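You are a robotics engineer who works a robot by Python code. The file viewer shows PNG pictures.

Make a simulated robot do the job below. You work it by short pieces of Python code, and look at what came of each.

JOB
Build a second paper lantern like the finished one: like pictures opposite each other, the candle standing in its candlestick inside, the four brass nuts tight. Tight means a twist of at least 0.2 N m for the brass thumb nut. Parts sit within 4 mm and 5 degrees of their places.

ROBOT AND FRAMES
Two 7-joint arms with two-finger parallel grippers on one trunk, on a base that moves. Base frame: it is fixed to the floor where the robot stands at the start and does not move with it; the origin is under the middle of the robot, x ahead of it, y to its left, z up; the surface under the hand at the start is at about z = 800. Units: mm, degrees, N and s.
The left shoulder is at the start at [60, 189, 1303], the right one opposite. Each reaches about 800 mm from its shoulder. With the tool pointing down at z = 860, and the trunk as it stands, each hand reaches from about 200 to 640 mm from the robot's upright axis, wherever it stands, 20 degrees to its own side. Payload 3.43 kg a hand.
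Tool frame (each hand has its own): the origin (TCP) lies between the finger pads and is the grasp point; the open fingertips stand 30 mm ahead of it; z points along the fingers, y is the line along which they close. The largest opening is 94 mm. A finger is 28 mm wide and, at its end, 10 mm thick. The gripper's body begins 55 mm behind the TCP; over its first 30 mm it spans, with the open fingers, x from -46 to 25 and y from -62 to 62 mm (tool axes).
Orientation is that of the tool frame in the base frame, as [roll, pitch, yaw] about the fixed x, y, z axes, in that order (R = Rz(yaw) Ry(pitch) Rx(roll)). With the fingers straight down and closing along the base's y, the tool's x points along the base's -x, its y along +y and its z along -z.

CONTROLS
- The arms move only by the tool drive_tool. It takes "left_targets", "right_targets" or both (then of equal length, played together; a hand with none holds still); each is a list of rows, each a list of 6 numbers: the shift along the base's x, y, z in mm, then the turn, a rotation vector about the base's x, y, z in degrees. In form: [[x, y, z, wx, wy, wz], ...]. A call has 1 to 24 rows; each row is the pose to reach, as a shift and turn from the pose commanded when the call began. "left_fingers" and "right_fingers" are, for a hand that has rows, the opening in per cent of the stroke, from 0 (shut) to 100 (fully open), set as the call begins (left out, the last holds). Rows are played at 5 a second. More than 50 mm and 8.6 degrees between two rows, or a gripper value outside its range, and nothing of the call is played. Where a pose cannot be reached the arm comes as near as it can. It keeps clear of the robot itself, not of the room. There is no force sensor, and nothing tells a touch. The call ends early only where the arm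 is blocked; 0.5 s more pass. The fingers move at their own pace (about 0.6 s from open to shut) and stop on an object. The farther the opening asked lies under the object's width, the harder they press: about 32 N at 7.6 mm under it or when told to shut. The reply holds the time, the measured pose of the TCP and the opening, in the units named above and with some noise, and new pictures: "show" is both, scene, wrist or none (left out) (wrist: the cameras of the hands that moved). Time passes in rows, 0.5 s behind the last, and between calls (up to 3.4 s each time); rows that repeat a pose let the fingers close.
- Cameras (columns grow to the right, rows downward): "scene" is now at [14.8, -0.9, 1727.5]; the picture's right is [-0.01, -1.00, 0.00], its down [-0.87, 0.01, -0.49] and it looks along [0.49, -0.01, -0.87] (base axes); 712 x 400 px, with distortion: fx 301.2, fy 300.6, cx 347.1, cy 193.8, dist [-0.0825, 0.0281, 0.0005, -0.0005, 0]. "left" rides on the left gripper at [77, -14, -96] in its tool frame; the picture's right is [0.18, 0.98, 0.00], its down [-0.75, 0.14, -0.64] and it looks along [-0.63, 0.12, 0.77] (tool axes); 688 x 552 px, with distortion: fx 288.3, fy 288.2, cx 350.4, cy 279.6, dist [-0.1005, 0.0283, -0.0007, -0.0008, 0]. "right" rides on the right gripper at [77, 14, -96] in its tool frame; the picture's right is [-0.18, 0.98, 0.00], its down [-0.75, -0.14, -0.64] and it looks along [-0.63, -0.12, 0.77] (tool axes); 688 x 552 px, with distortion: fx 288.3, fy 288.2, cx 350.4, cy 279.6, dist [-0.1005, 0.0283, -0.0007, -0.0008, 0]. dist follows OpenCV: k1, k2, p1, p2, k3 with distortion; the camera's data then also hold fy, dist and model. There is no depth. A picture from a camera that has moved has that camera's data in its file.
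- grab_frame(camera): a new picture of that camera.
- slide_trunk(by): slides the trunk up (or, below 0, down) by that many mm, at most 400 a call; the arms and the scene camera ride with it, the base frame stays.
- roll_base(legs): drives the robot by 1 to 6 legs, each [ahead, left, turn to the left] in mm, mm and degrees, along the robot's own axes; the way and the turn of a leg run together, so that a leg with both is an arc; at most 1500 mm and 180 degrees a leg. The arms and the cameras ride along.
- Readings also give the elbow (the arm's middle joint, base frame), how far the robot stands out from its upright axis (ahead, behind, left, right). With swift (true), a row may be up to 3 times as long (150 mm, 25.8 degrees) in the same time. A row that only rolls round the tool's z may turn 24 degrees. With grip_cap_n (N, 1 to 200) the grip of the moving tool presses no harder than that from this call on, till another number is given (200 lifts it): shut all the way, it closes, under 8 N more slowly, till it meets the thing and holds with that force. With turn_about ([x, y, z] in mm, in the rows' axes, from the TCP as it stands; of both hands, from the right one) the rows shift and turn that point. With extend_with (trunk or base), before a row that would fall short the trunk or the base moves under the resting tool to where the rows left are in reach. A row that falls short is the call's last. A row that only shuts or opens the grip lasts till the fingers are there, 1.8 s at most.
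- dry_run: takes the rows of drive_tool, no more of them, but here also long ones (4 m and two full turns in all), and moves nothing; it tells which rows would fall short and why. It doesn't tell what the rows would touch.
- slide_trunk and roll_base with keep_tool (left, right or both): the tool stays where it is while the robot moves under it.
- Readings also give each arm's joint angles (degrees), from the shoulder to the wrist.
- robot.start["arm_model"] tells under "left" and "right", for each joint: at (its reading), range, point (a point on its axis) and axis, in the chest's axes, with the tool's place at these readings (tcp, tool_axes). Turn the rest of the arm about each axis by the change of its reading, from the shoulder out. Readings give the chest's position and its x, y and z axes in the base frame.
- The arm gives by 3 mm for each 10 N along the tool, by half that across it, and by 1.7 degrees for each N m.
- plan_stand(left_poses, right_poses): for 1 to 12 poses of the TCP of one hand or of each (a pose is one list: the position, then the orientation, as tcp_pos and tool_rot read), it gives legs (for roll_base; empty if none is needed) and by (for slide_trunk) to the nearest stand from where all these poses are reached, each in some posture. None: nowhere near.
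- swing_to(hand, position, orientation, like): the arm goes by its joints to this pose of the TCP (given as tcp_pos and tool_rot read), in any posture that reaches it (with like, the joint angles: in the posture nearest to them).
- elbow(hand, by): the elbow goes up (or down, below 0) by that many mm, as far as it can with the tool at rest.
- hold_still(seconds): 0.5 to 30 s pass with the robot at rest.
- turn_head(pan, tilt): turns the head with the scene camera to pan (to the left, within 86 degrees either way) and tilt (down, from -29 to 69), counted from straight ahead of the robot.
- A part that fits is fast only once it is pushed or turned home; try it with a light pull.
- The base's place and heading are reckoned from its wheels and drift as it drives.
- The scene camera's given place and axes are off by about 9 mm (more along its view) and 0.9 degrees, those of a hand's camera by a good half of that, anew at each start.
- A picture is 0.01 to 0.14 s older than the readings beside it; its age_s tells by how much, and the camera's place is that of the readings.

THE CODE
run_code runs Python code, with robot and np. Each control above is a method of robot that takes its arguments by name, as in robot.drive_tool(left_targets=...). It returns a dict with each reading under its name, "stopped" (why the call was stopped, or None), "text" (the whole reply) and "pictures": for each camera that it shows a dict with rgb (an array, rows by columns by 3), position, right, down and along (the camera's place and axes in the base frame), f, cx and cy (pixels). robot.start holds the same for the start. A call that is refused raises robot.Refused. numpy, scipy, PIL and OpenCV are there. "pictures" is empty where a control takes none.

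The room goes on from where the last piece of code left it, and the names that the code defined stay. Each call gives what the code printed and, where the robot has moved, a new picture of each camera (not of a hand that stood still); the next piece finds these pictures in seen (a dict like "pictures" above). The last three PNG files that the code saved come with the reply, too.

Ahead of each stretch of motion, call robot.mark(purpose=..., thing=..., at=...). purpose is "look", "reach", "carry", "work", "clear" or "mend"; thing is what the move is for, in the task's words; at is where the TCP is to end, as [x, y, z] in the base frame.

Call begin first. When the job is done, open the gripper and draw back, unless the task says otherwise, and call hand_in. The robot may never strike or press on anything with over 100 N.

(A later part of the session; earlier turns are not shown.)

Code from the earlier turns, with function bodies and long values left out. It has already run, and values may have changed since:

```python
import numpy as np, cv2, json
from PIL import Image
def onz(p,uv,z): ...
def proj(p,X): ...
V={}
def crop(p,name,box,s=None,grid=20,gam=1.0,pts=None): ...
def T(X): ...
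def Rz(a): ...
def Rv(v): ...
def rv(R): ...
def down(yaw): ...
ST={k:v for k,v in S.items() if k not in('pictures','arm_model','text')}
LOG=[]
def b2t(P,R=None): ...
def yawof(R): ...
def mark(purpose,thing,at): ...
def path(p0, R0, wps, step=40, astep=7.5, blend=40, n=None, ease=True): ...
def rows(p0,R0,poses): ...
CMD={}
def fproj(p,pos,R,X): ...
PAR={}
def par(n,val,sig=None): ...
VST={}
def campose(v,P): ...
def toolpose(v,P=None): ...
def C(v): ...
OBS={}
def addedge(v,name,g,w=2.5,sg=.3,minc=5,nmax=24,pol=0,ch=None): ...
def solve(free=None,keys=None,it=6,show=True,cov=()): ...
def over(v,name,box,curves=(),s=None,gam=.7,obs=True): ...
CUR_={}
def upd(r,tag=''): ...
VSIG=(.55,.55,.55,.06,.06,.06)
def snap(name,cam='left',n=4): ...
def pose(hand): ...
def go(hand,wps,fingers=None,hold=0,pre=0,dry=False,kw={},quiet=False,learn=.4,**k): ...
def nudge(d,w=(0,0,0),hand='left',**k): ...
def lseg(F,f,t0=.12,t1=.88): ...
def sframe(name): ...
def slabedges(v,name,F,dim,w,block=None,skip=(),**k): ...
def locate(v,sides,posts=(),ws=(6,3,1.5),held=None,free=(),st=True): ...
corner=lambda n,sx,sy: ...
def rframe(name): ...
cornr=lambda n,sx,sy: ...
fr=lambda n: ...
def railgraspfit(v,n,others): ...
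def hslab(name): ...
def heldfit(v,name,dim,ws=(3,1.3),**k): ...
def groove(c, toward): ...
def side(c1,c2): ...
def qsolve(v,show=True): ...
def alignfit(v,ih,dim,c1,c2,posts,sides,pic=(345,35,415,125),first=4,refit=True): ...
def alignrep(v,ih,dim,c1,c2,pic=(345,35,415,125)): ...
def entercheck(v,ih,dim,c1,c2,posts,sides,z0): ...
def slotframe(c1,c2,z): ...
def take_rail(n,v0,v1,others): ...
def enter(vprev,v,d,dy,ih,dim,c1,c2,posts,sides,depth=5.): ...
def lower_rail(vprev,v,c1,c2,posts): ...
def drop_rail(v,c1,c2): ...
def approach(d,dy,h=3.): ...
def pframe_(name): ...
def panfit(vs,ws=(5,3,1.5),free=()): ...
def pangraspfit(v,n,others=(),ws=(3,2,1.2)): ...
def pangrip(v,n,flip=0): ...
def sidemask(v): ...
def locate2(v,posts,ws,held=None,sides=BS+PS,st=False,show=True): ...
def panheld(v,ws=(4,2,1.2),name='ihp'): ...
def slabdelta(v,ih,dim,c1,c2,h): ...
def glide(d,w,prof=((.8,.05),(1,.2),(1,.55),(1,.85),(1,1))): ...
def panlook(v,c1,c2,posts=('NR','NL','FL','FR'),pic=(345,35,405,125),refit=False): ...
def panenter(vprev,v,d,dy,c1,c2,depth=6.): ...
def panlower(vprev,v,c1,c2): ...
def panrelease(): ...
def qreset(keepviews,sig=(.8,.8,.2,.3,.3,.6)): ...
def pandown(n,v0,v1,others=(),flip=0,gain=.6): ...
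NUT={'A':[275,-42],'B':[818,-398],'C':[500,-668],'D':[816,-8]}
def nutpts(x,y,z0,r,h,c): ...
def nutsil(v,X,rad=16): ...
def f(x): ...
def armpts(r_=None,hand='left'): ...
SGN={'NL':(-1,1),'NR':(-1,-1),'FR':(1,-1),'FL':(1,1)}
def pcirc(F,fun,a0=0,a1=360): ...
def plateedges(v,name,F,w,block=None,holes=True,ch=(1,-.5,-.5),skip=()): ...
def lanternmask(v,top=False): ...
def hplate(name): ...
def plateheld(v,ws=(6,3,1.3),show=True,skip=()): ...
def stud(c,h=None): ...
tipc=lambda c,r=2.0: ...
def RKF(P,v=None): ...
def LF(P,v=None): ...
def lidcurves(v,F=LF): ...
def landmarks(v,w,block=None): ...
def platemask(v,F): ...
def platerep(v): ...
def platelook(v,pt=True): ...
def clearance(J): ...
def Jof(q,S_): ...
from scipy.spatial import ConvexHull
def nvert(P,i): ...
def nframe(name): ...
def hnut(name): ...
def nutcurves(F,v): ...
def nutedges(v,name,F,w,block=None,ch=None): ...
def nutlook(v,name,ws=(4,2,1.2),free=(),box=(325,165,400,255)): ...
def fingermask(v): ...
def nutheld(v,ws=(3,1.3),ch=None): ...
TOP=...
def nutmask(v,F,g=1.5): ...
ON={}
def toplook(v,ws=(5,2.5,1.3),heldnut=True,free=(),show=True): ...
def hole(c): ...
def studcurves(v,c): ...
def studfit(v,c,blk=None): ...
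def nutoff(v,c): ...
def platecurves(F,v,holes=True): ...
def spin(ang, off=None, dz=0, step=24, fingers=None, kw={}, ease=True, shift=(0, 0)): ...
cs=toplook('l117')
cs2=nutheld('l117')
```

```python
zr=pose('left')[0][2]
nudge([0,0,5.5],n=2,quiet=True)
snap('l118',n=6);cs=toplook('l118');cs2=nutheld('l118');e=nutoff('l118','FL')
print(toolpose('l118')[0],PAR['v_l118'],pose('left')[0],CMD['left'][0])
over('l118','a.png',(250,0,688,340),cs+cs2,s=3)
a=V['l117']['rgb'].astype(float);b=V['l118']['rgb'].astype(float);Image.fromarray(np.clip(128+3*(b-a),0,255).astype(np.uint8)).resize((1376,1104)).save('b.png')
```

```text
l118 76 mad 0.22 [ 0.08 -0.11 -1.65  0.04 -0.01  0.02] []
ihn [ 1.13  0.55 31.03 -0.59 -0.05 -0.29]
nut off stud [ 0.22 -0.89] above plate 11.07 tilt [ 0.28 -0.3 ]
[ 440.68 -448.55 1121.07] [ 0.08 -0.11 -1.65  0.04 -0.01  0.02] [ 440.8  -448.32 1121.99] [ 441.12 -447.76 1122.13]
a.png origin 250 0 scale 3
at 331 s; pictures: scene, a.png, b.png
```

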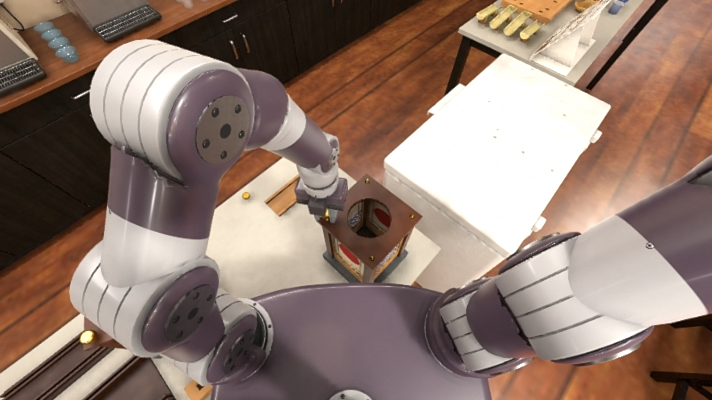

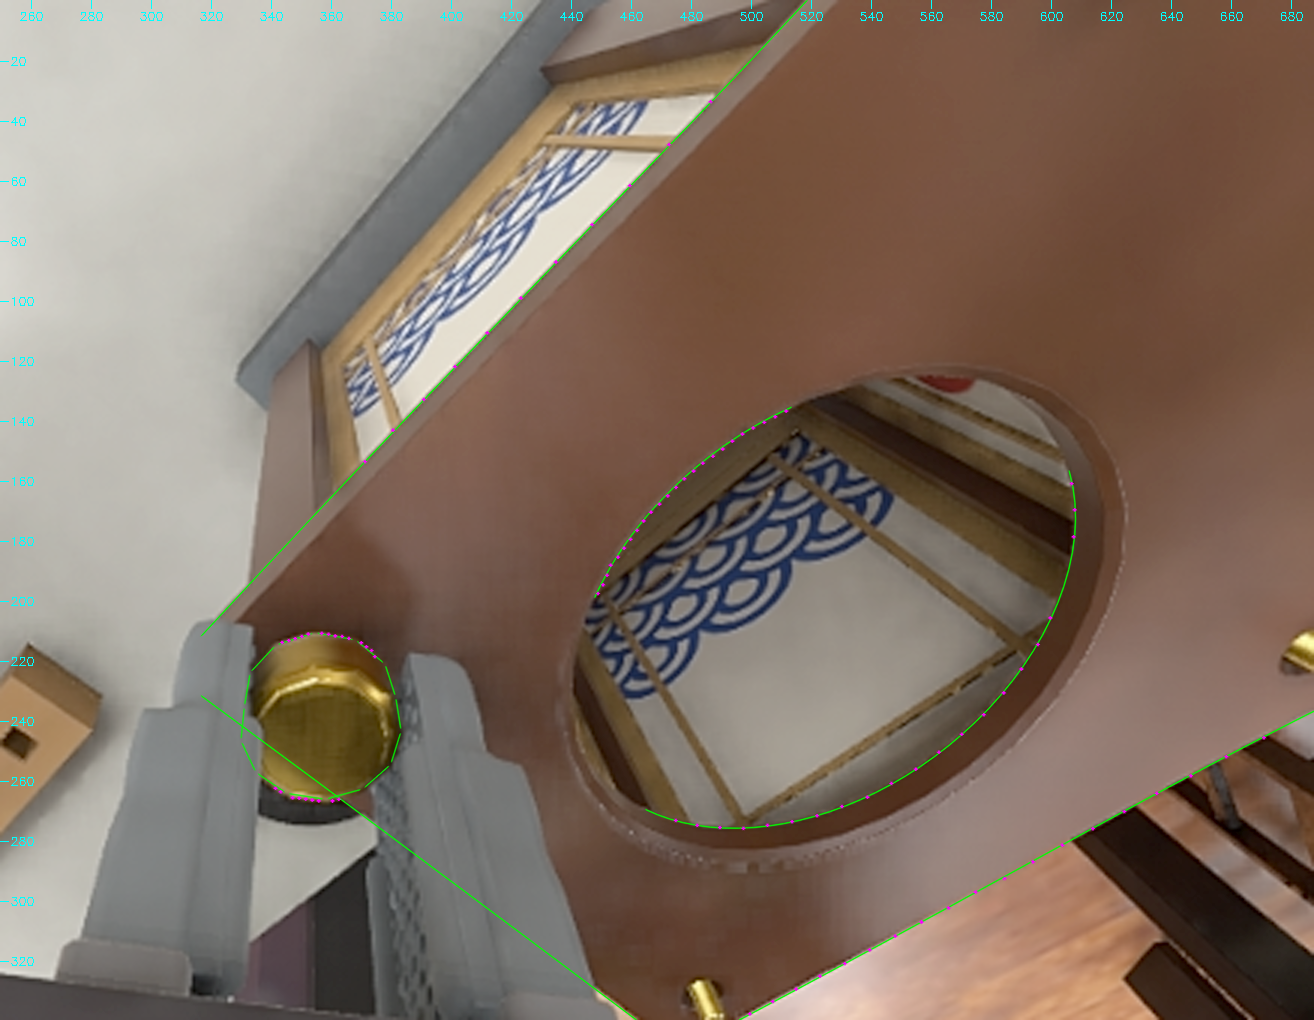

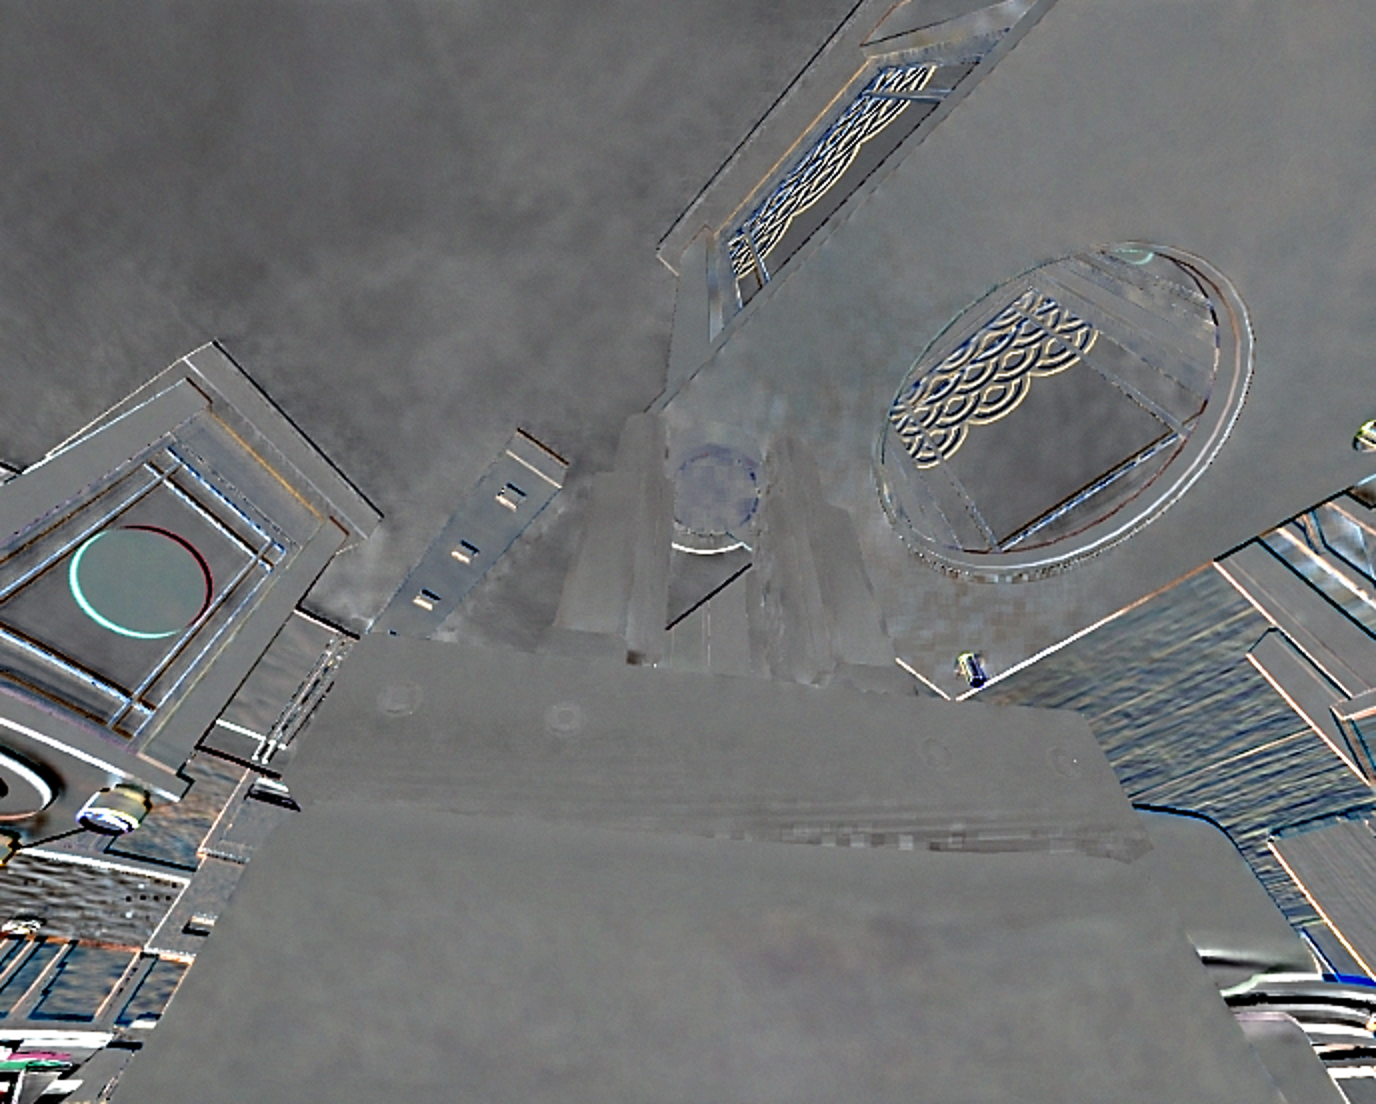

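```python
nudge([0,0,-2.6],n=1,quiet=True)
def spin(ang,off=None,dz=0,step=24,fingers=None,kw={},ease=True,shift=(0,0),pre=0,quiet=False):
    p,R=CMD['left'];n=int(np.ceil(abs(ang)/step-1e-6));w=np.ones(n)
    if ease:
        n=int(np.ceil(abs(ang)/step+1-1e-6));w=np.ones(n)
        if n>=3: w[0]=.55;w[-1]=.45
    f=np.r_[np.zeros(pre),np.cumsum(w)/w.sum()];ax=-R[:,2];c=np.zeros(3) if off is None else R@np.r_[off[:2],0]
    ps=[(p+c-Rv(ax*ang*t)@c+np.r_[np.array(shift)*t,dz*t],Rv(ax*ang*t)@R) for t in f]
    a={'left_targets':rows(p,R,ps)}
    if fingers is not None: a['left_fingers']=float(fingers)
    r_=robot.drive_tool(**a,**kw);upd(r_,'spin');CMD['left']=ps[-1]
    pp,RR=pose('left')
    if not quiet: print('t',ST['time_s'],'stopped',r_['stopped'],'q7',ST['left_joint angles'][6],'w',ST['left_width'],'off cmd',pp-ps[-1][0],rv(RR@ps[-1][1].T))
    return r_
def nutfree(v,guess,zsig=.35,pic='a.png'):
    # nut seen between the open fingers, in tool axes; height from the plate is used as the depth prior
    snap(v,n=6);cs=toplook(v,heldnut=True,show=False);name='fn'
    for k in[q for q in OBS if q[1][:3]=='fn:']: del OBS[k]
    par(name,[*guess,0,0,0],[2,2,zsig,10,.01,.01]);F=hnut(name)
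    blk=np.zeros(V[v]['rgb'].shape[:2],np.uint8);dx=int((ST['left_width']-24.8)*1.1)
    cv2.fillPoly(blk,[np.array([(280,203),(335-dx,206),(336-dx,238),(340-dx,242),(338-dx,340),(260,340)]),np.array([(380+dx,214),(430,216),(470,340),(372+dx,340),(373+dx,258),(378+dx,250)])],1)
    for w in(5,3,1.5,1.2):
        c2=nutedges(v,name,F,w,block=blk);solve(free=lambda q:q==name,keys=lambda k:k[0]==v and k[1][:3]=='fn:',show=False)
    o,R=F(PAR,v);print(v,'nut in tool',PAR[name][:4],'above plate',round(o[2]-PAR['top'][2],2),'xy',o[:2],'tool z',toolpose(v)[0][2].round(2))
    if pic: over(v,pic,(315,185,400,280),c2,s=8)
    return PAR[name][:4].copy()
spin(180,fingers=38,pre=1)
n1=nutfree('l119',[-1,-.5,31.2])
```

```text
t 333.6 stopped None q7 16.7 w 35.6 off cmd [-0.84 -0.34 -0.38] [ 0.09 -0.28  0.14]
l119 nut in tool [-2.31  3.42 31.17  2.08] above plate 9.32 xy [ 444.66 -448.47] tool z 1119.43
a.png origin 315 185 scale 8
at 334 s; pictures: scene, left, a.png
```

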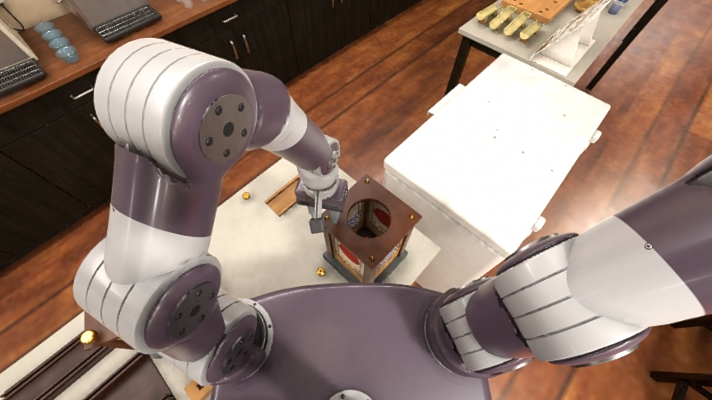

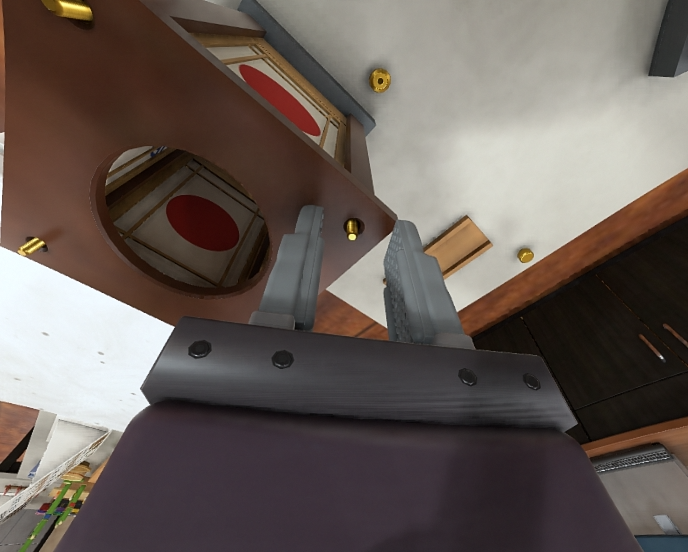

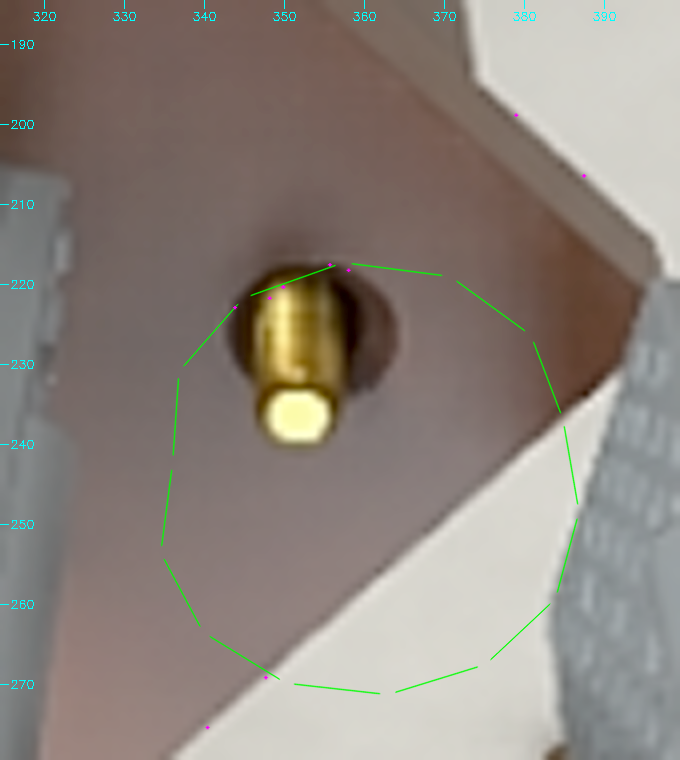

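```python
snap('l120',n=12);snap('s120','scene',n=8)
crop(V['l120'],'a.png',(360,60,402,102),22,gam=.8,grid=10)
print(onz(C('l120'),(380,80),808))
crop(V['l120'],'b.png',(330,205,380,255),18,gam=.7,grid=10)
crop(V['l120'],'c.png',(0,0,110,60),10,gam=.7,grid=10)
```

```text
a.png origin 360 60 scale 22
[ 433.8  -390.25  808.  ]
b.png origin 330 205 scale 18
c.png origin 0 0 scale 10
at 334 s; pictures: a.png, b.png, c.png
```

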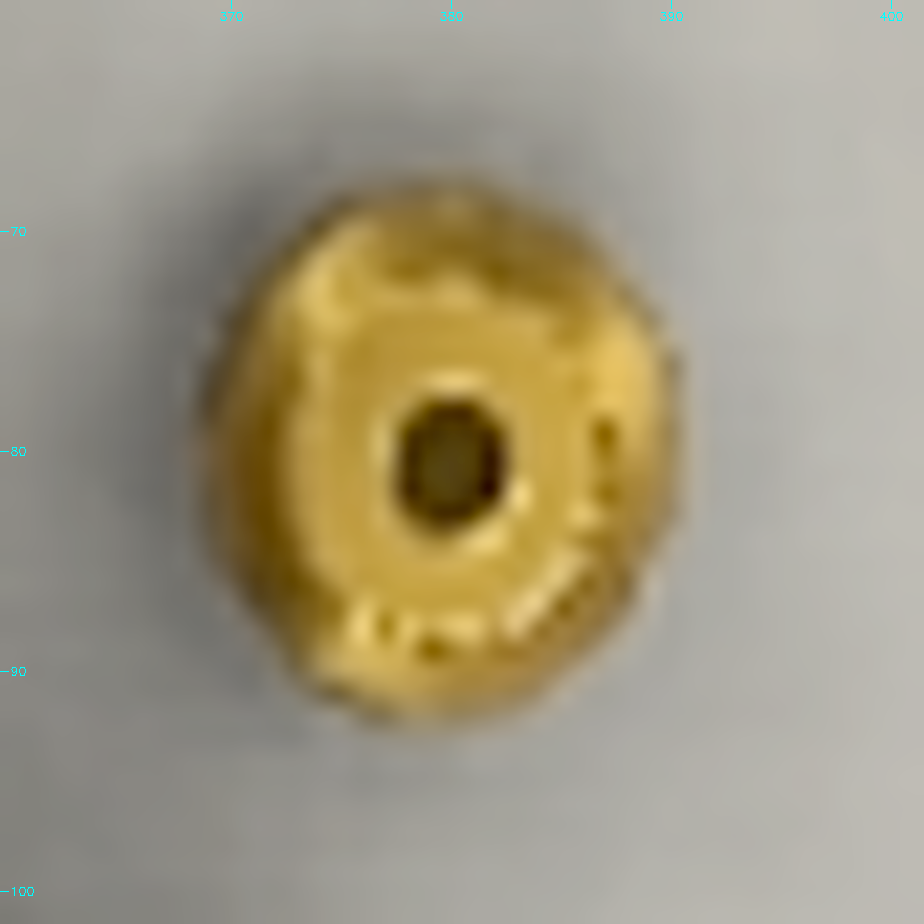

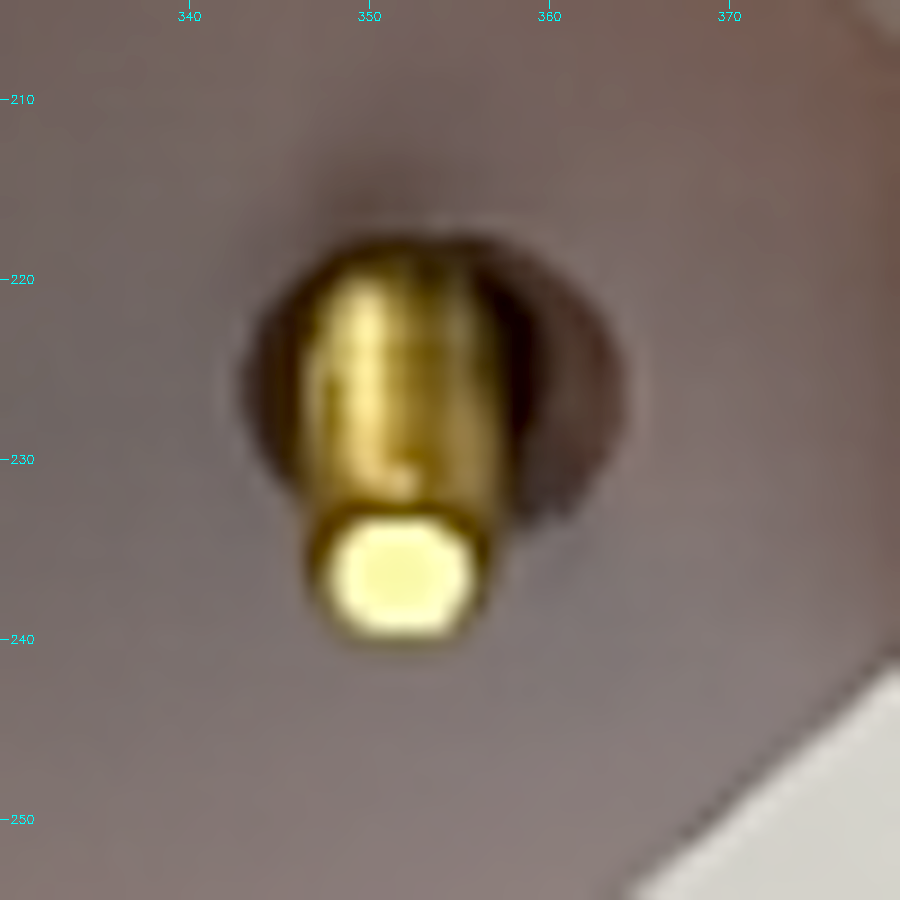

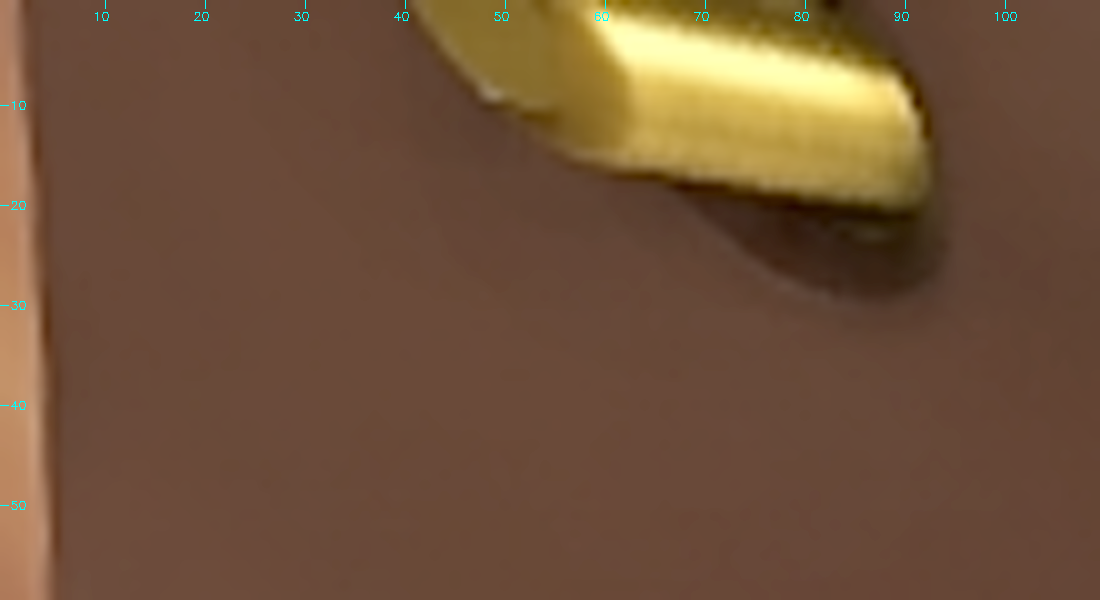

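```python
crop(V['l117'],'a.png',(30,385,80,428),20,gam=.7,grid=10)
crop(V['l120'],'b.png',(508,240,544,272),26,gam=.7,grid=10)
crop(V['l107'],'c.png',(640,410,688,455),18,gam=.7,grid=10)
```

```text
a.png origin 30 385 scale 20
b.png origin 508 240 scale 26
c.png origin 640 410 scale 18
at 334 s; pictures: a.png, b.png, c.png
```

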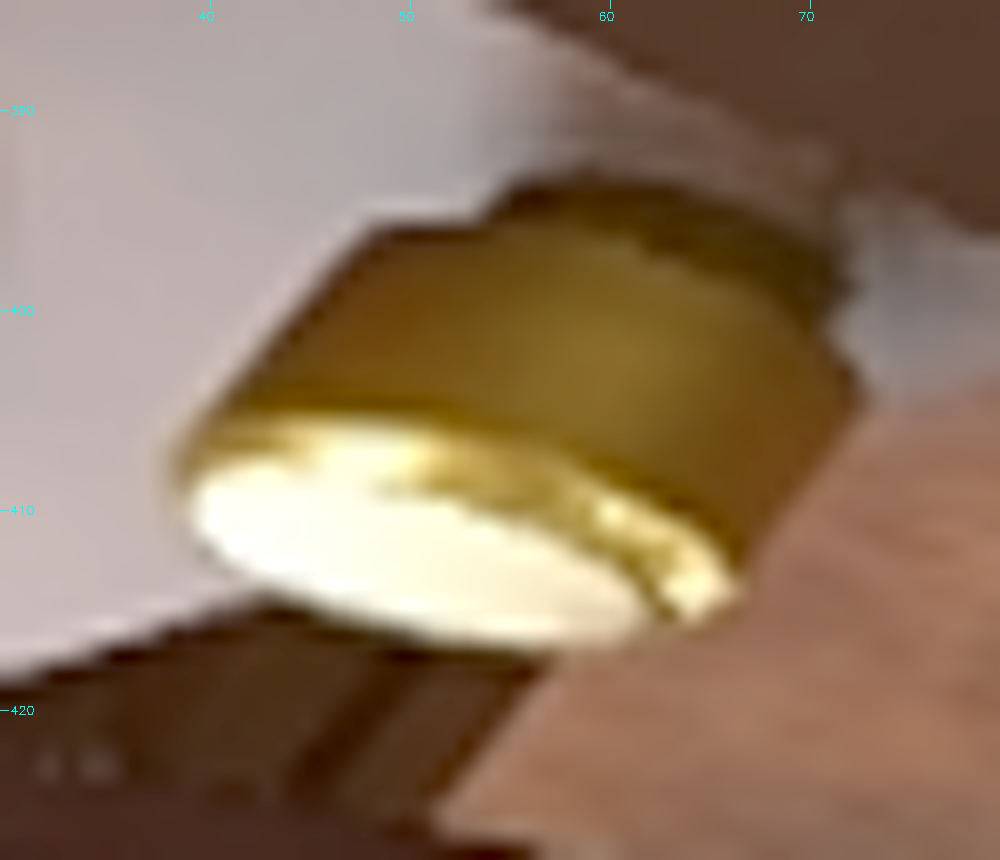

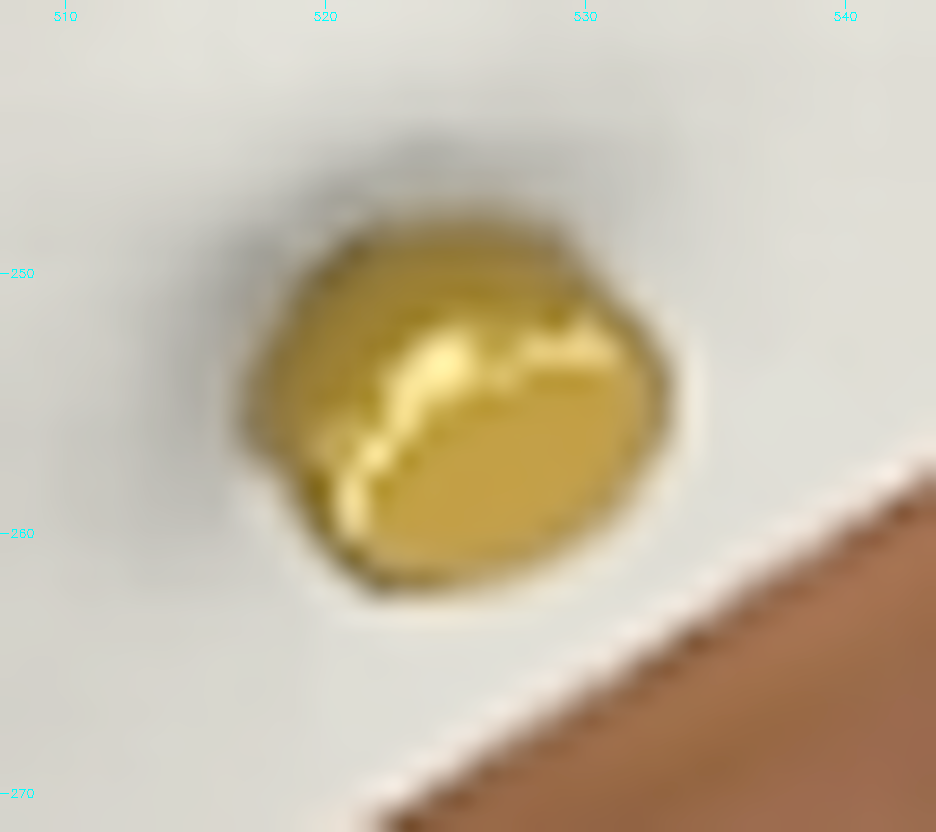

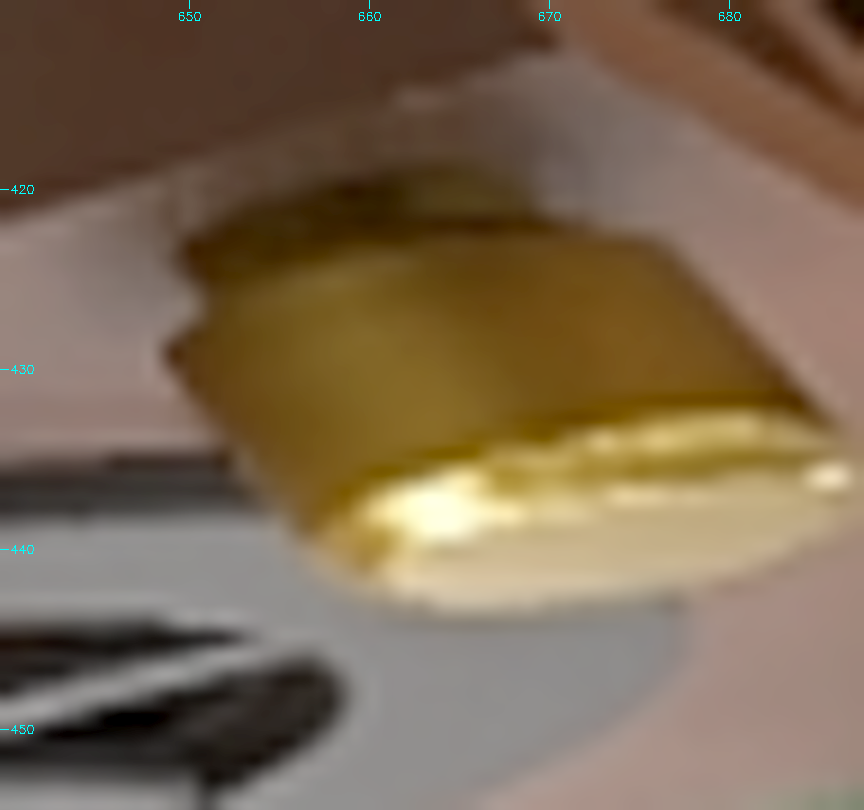

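```python
for k in [q for q in OBS if q[1][:3] in('nD:','fn:','ihn')]: del OBS[k]
par('nd',[12.9,12.3,1.8],[1,2,.7]);par('nc',[9.,4.5],[1.5,1.5]);par('tz',[801.],[1.5])
def nvert(P,i):
    R_,h,c=P['nd'];hc=P['nc'][1];k,j=divmod(i,12);a=np.radians(30*j+15);r=(R_,R_,R_-c)[k];return np.array([r*np.cos(a),r*np.sin(a),hc+(0,h-c,h)[k]])
def tnut(name):
    def F(P,v=None): a=P[name];return np.r_[a[:2],P['tz'][0]],Rz(a[2])
    return F
def nutcurves(F,v):
    o,R=F(PAR,v);X=np.array([o+R@nvert(PAR,i) for i in range(36)]);pos,Rc_=campose(v,PAR);uv=fproj(V[v],pos,Rc_,X);hull=ConvexHull(uv);H=hull.vertices;out={}
    for a,b in zip(H,np.roll(H,-1)):
        if np.linalg.norm(uv[a]-uv[b])>2.5: out['%d_%d'%(a,b)]=lseg(F,lambda P,a=a,b=b:(nvert(P,a),nvert(P,b)),.08,.92)
    c=R.T@(pos-o);az=np.degrees(np.arctan2(c[1],c[0]));t=az+np.arange(-80,81,5.)
    cu=fproj(V[v],pos,Rc_,o+np.c_[PAR['nc'][0]*np.cos(np.radians(t)),PAR['nc'][0]*np.sin(np.radians(t)),0*t]@R.T)
    outside=(cu@hull.equations[:,:2].T+hull.equations[:,2]).max(1)
    if outside.max()>.4:
        tt=t[outside>.2];out={k:g for k,g in out.items() if not(all(int(i)<12 for i in k.split('_')) and abs((np.degrees(np.arctan2(*np.sum([nvert(PAR,int(i)) for i in k.split('_')],0)[[1,0]]))-az+180)%360-180)<50)}
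        if len(tt)>4: out['col']=pcirc(F,lambda P:([0,0,0],P['nc'][0]),tt.min(),tt.max())
    return out
NV_={'A':['l92','l93','l97','l104','l105','l106','l76','l77','l70'],'B':['l55','l78','l79','l81','l85','l88','l113','l114'],'C':['l62','l63','l64','l65','l66','l67','l70','l74','l75'],'D':['l109b','l110','l111','l76','l77','l62','l64']}
for n in 'ABCD': par('n'+n,[*NUT[n],-6.],[3,3,20])
PAR['nD'][:2]=[816.5,-6]
for v in('l109b','l110','l111'): PAR['v_'+v][:]=0
mc=lambda a,b:np.r_[PAR['mod'][:2],0]+Rz(PAR['mod'][2])@[70*a,70*b,0]
par('nM',[*mc(-1,-1)[:2],1079.3,0],[3,3,2,20])
for it,w in enumerate((3,2,1.3,1.2)):
    cs={}
    for n,vs in NV_.items():
        for v in vs: cs[n,v]=nutedges(v,'n'+n,tnut('n'+n),w,ch=None)
    for v in('l117','l107','l106','l118'): cs['M',v]=nutedges(v,'nM',nframe('nM'),w+1 if it==0 else w)
    solve(free=lambda q:q in('nA','nB','nC','nD','nM','nd','nc','tz','v_l109b','v_l110','v_l111'),keys=lambda k:k[1][:3] in('nA:','nB:','nC:','nD:','nM:'),show=False,it=4,cov=['nA','nB','nC','nD','nM','nd','nc','tz','v_l109b','v_l110','v_l111'] if it==3 else [])
over('l117','a.png',(30,385,80,428),cs['M','l117'],s=18);over('l107','b.png',(640,410,688,455),cs['M','l107'],s=18);over('l77','c.png',(448,286,480,316),cs['D','l77'],s=24)
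```

```text
nA [273.91 -40.87  -7.5 ] +- [0.04 0.06 1.2 ]
nB [ 817.23 -394.61   -3.21] +- [0.07 0.03 1.1 ]
nC [ 501.84 -666.96  -56.75] +- [0.06 0.05 0.67]
nD [816.87  -8.33  -7.42] +- [0.13 0.15 0.55]
nM [ 535.71  -69.99 1080.07   20.56] +- [0.07 0.19 0.15 1.58]
nd [12.77 11.83  0.75] +- [0.02 0.17 0.2 ]
nc [10.01  3.77] +- [0.2  0.19]
tz [801.7] +- [0.2]
v_l109b [-1.15 -1.97 -1.14 -0.03  0.02 -0.  ] +- [0.21 0.18 0.35 0.06 0.06 0.06]
v_l110 [-0.09 -1.78  1.18 -0.02  0.    0.  ] +- [0.19 0.16 0.26 0.06 0.06 0.06]
v_l111 [ 0.57 -1.88  0.46 -0.02  0.   -0.  ] +- [0.18 0.15 0.23 0.06 0.06 0.06]
a.png origin 30 385 scale 18
b.png origin 640 410 scale 18
c.png origin 448 286 scale 24
at 334 s; pictures: a.png, b.png, c.png
```

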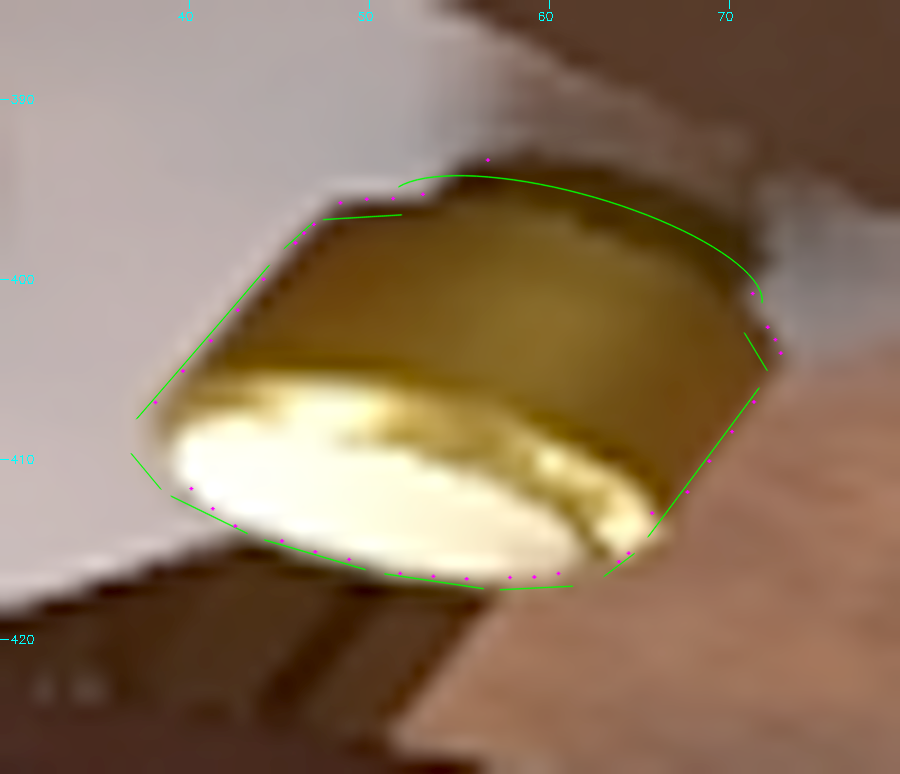

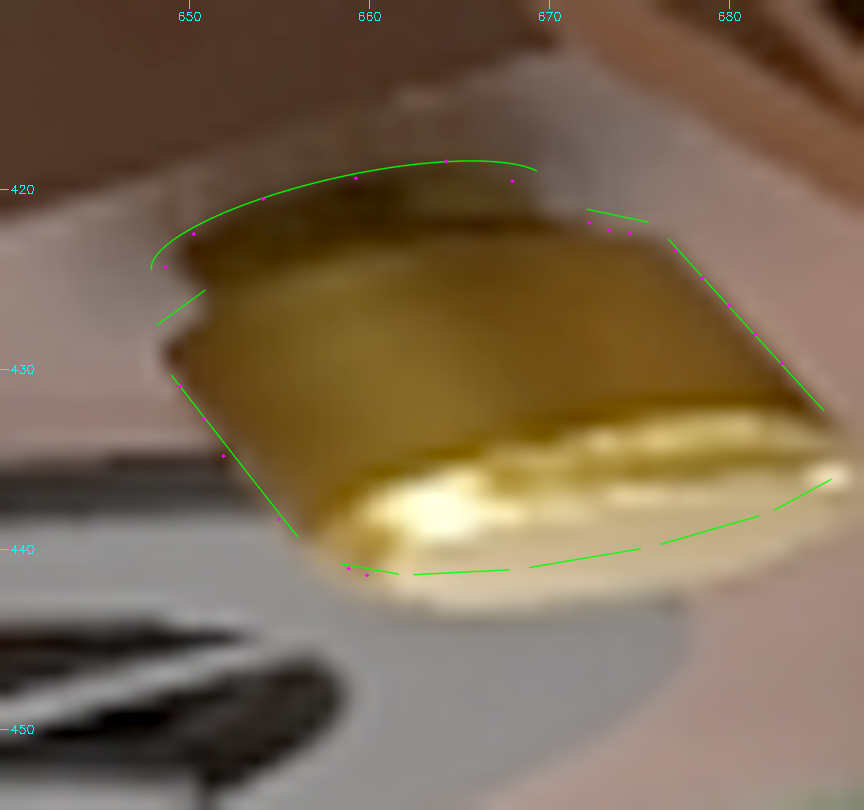

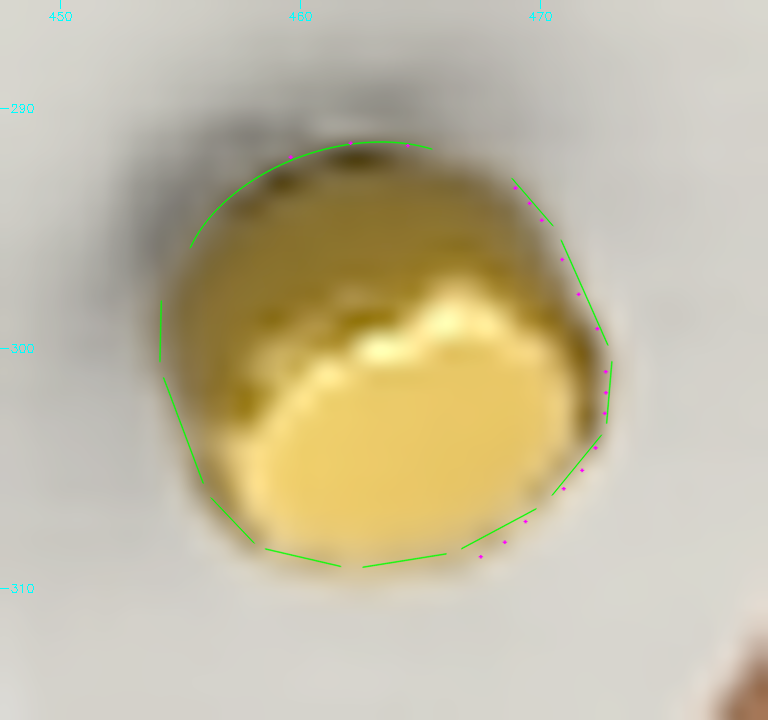

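```python
for k in [q for q in OBS if q[1][:3] in('nA:','nB:','nC:','nD:','nM:')]: del OBS[k]
def offF(F,nm):
    def G(P,v=None): o,R=F(P,v);return o+P[nm],R
    return G
NV_['M']=['l117','l118','l107','l106','l105','l104','l108']
FF={}
for n,vs in NV_.items():
    for v in vs:
        near=v in('l109b','l110','l111');par('o'+n+v,[0,0,0],[.001]*3 if near else [1.3]*3);FF[n,v]=offF(nframe('nM') if n=='M' else tnut('n'+n),'o'+n+v)
par('nd',[12.85,12.3,1.7],[1,2,.5]);par('nc',[9.5,4.],[1.5,1.5]);par('tz',[801.5],[1.])
PAR['oMl107'][:]=[0,0,1];PAR['oMl117'][:]=[0,0,-1];PAR['oMl118'][:]=[0,0,-1]
for it,w in enumerate((2.5,2,1.3,1.2)):
    cs={k:nutedges(k[1],'n'+k[0],F,w) for k,F in FF.items()}
    solve(free=lambda q:q in('nA','nB','nC','nD','nM','nd','nc','tz','v_l109b','v_l110','v_l111') or (q[0]=='o' and q[2]=='l'),keys=lambda k:k[1][:3] in('nA:','nB:','nC:','nD:','nM:'),show=False,it=3,cov=['nA','nB','nC','nD','nM','nd','nc','tz','v_l109b','v_l110','v_l111'] if it==3 else [])
over('l117','a.png',(30,385,80,428),cs['M','l117'],s=18);over('l107','b.png',(640,410,688,455),cs['M','l107'],s=18);over('l111','c.png',(320,200,395,275),cs['D','l111'],s=12)
p,R=toolpose('l111');print('nut in tool l111',R.T@(tnut('nD')(PAR)[0]-p))
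```

```text
nA [274.   -40.93  -9.86] +- [0.45 0.57 1.15]
nB [ 816.55 -394.76   -0.22] +- [0.63 0.46 0.89]
nC [ 502.94 -667.25  -57.38] +- [0.51 0.44 1.14]
nD [817.03  -6.65  -7.37] +- [0.32 0.3  0.55]
nM [ 536.54  -67.89 1078.62   10.32] +- [0.64 1.02 0.57 1.3 ]
nd [12.73 13.38  2.22] +- [0.02 0.11 0.09]
nc [8.85 4.89] +- [0.17 0.15]
tz [800.37] +- [0.37]
v_l109b [-1.02 -0.34 -1.4  -0.    0.02 -0.  ] +- [0.33 0.31 0.37 0.06 0.06 0.06]
v_l110 [-0.01 -0.13  0.85 -0.01  0.    0.  ] +- [0.32 0.3  0.32 0.06 0.06 0.06]
v_l111 [ 0.68 -0.23  0.2  -0.01  0.    0.  ] +- [0.32 0.3  0.31 0.06 0.06 0.06]
a.png origin 30 385 scale 18
b.png origin 640 410 scale 18
c.png origin 320 200 scale 12
nut in tool l111 [ 3.38 -0.57 32.16]
at 334 s; pictures: a.png, b.png, c.png
```

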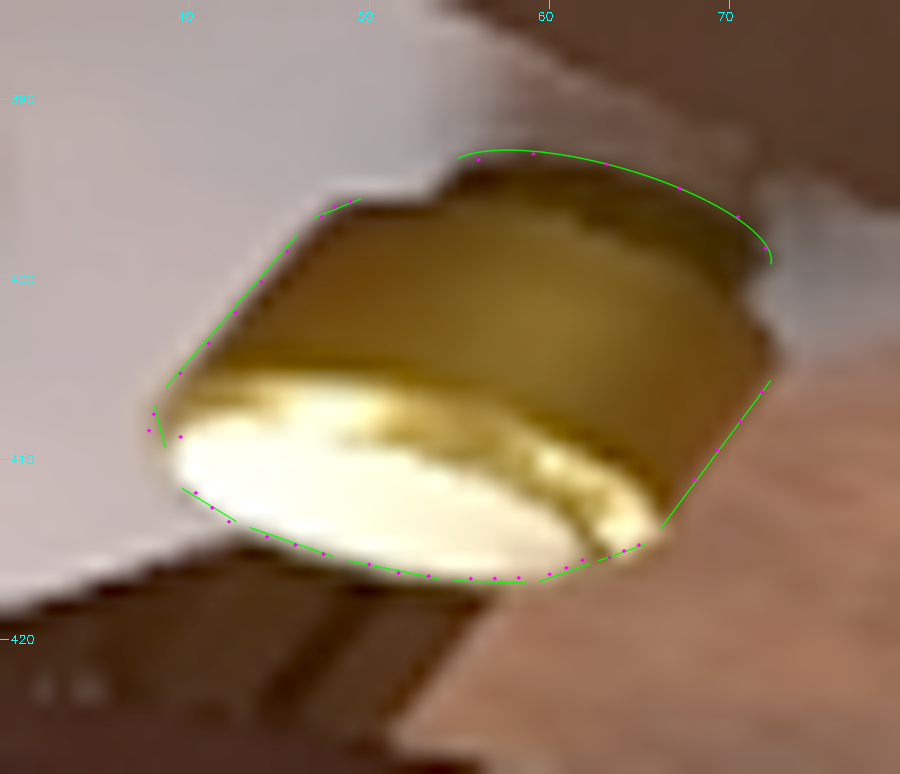

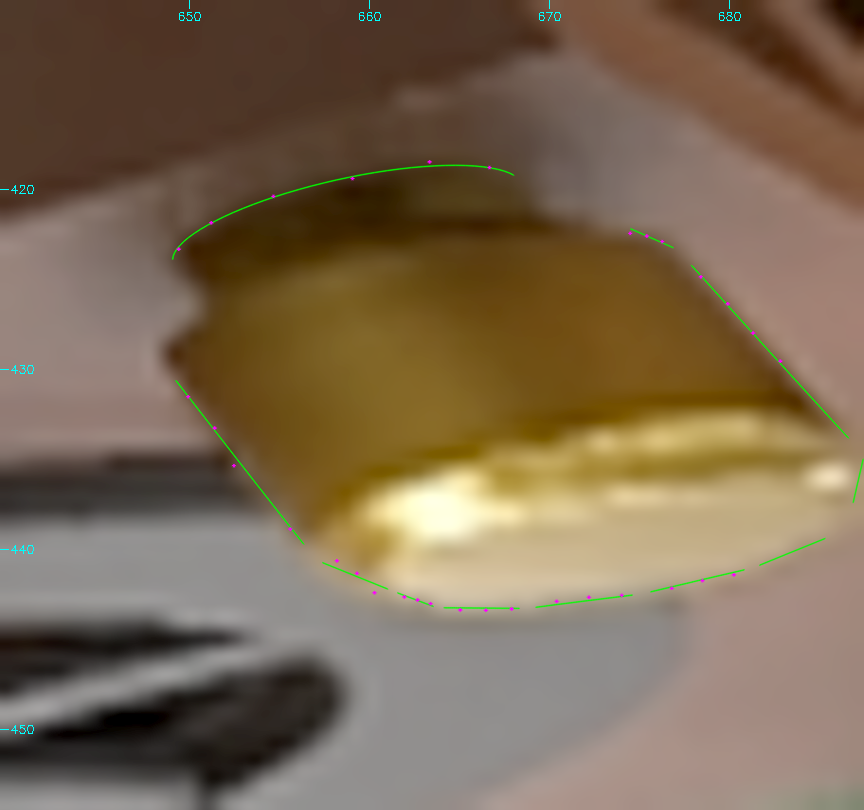

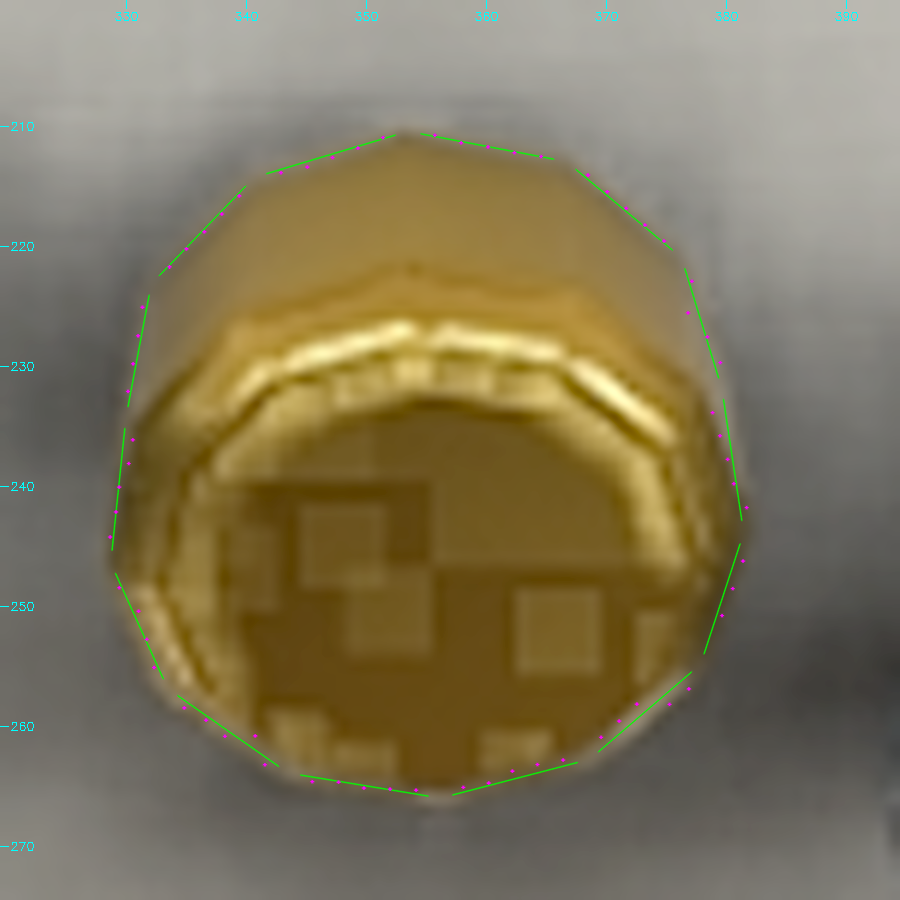

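```python
par('ihn',[3.4,0.1,32.2,0,0,0],[.5,.3,.15,1,.3,.3]);nutheld('l112')
def relplate(v,c,ws=(2.5,1.3),heldnut=True,show=True):
    # plate pose with free tilt in this picture; returns the frame
    nm='tr'+v;par(nm,PAR['top'].copy(),[3,3,3,1.5,1.5,1.5]);F=sframe(nm)
    blk=fingermask(v)|nutmask(v,hnut('ihn'))
    for c_,n in ON.items(): blk=blk|nutmask(v,nframe(n))
    for w in ws:
        cs=plateedges(v,nm,F,w,block=blk,holes=False,ch=None);solve(free=lambda q:q==nm,keys=lambda k:k[0]==v and k[1].startswith(nm),show=False,cov=[nm] if show and w==ws[-1] else [])
    o,R=F(PAR);n,Rn=hnut('ihn')(PAR,v);e=R.T@(n-o)-np.r_[np.array(SGN[c])*70.06,0]
    for k in[q for q in OBS if q[1].startswith(nm)]: del OBS[k]
    return e
for v in('l113','l114','l115','l116','l117','l118'):
    keep=PAR['v_'+v].copy();PAR['v_'+v][:]=0
    e=relplate(v,'FL',ws=(5,2.5,1.3));print(v,'nut rel. to hole',e,'tool z',toolpose(v)[0][2]);PAR['v_'+v][:]=keep
print(PAR['top'])
```

```text
ihn [ 3.67  0.31 32.31 -0.15  0.05  0.07]
trl113 [ 370.12 -517.74 1078.32   -0.07    0.14    0.01] +- [0.06 0.13 0.19 0.16 0.14 0.1 ]
l113 nut rel. to hole [-1.56 -5.36 36.33] tool z 1146.6982688849575
trl114 [ 370.71 -517.35 1078.23   -0.11   -0.08    0.07] +- [0.05 0.13 0.15 0.14 0.12 0.09]
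l114 nut rel. to hole [-0.5  -2.78 11.63] tool z 1122.1303007252036
trl115 [ 370.67 -517.06 1080.04   -0.22   -0.17    0.2 ] +- [0.06 0.13 0.16 0.14 0.12 0.1 ]
l115 nut rel. to hole [ 0.2  -3.48  8.89] tool z 1121.1527649239083
trl116 [ 368.72 -519.02 1077.54   -0.28   -0.1    -0.24] +- [0.13 0.06 0.15 0.1  0.14 0.09]
l116 nut rel. to hole [-3.9  -0.21 10.01] tool z 1119.6446233844806
trl117 [ 370.18 -516.8  1079.23   -0.06   -0.15   -0.09] +- [0.12 0.17 0.23 0.17 0.12 0.17]
l117 nut rel. to hole [ 0.92 -2.87  7.72] tool z 1119.364528851405
trl118 [ 370.85 -518.35 1081.28   -0.07   -0.28   -0.19] +- [0.13 0.18 0.24 0.17 0.12 0.17]
l118 nut rel. to hole [ 1.15 -3.16  8.87] tool z 1122.724557154824
[ 370.67 -518.56 1078.96   -0.01    0.03   -0.05]
at 334 s; pictures: none, as the robot has not moved
```

```python
a=PAR['nB'];p,R=CMD['left'];print(p,yawof(R))
mark('reach','brass nut',[a[0],a[1],833])
wp=[(p+[8,0,35],Rz(3)@R),((640,-415,1090),down(-8)),((a[0]-8,a[1],925),down(28)),((a[0],a[1],868),down(30+a[2]))]
ps=path(p,R,wp,step=48,astep=8.2,blend=40);t=robot.dry_run(left_targets=rows(p,R,ps))['text'];print(t,len(ps))
def nutlook(v,name,ws=(5,2.5,1.3,1.2),free=(),pic='a.png'):
    snap(v,n=6);F=tnut(name)
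    for k in[q for q in OBS if q[1].startswith(name+':') and q[0][0]=='l' and ('o'+name[1]+q[0]) in PAR]: del OBS[k]
    for w in ws:
        cs=nutedges(v,name,F,w)
        solve(free=lambda q:q in(name,'v_'+v)+tuple(free),keys=lambda k:k[1].startswith(name+':'),show=False,it=3)
    p,R=toolpose(v);o=R.T@(F(PAR)[0]-p);print(name,PAR[name],'tool',p,PAR['v_'+v][:3],'in tool',o,'flat off',round((PAR[name][2]-yawof(R)+15)%30-15,1))
    uv=np.ravel(proj(C(v),F(PAR)[0]+[0,0,11]));over(v,pic,(uv[0]-42,uv[1]-42,uv[0]+42,uv[1]+42),cs,s=9);return o,R
if t.startswith('every row is in reach'):
    go('left',wp,fingers=50,step=48,astep=8.2,blend=40)
    for n in 'ABC': par('n'+n,PAR['n'+n].copy(),[1.5,1.5,15])
    o,Rg=nutlook('l121','nB')
```

```text
[ 441.12 -447.76 1119.53] -58.042239222803914
every row is in reach 15
left t=338.2 pos [ 816.87 -395.78  866.65] yaw 29.89 zaxis [-0.09 -0.09] w 46.5 q [18.0, 82.4, 10.1, 47.6, 0.0, 39.9, 57.0] chest z 1278.8
   off cmd [ 0.32 -1.03 -1.35] [-0.09  0.09  0.1 ]
nB [ 817.94 -394.95   -1.34] tool [ 817.01 -395.2   868.18] [-0.19  0.03  2.17] in tool [-1.08 -0.18 67.81] flat off -1.3
a.png origin 311 172 scale 9
at 338 s; pictures: scene, left, a.png
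```

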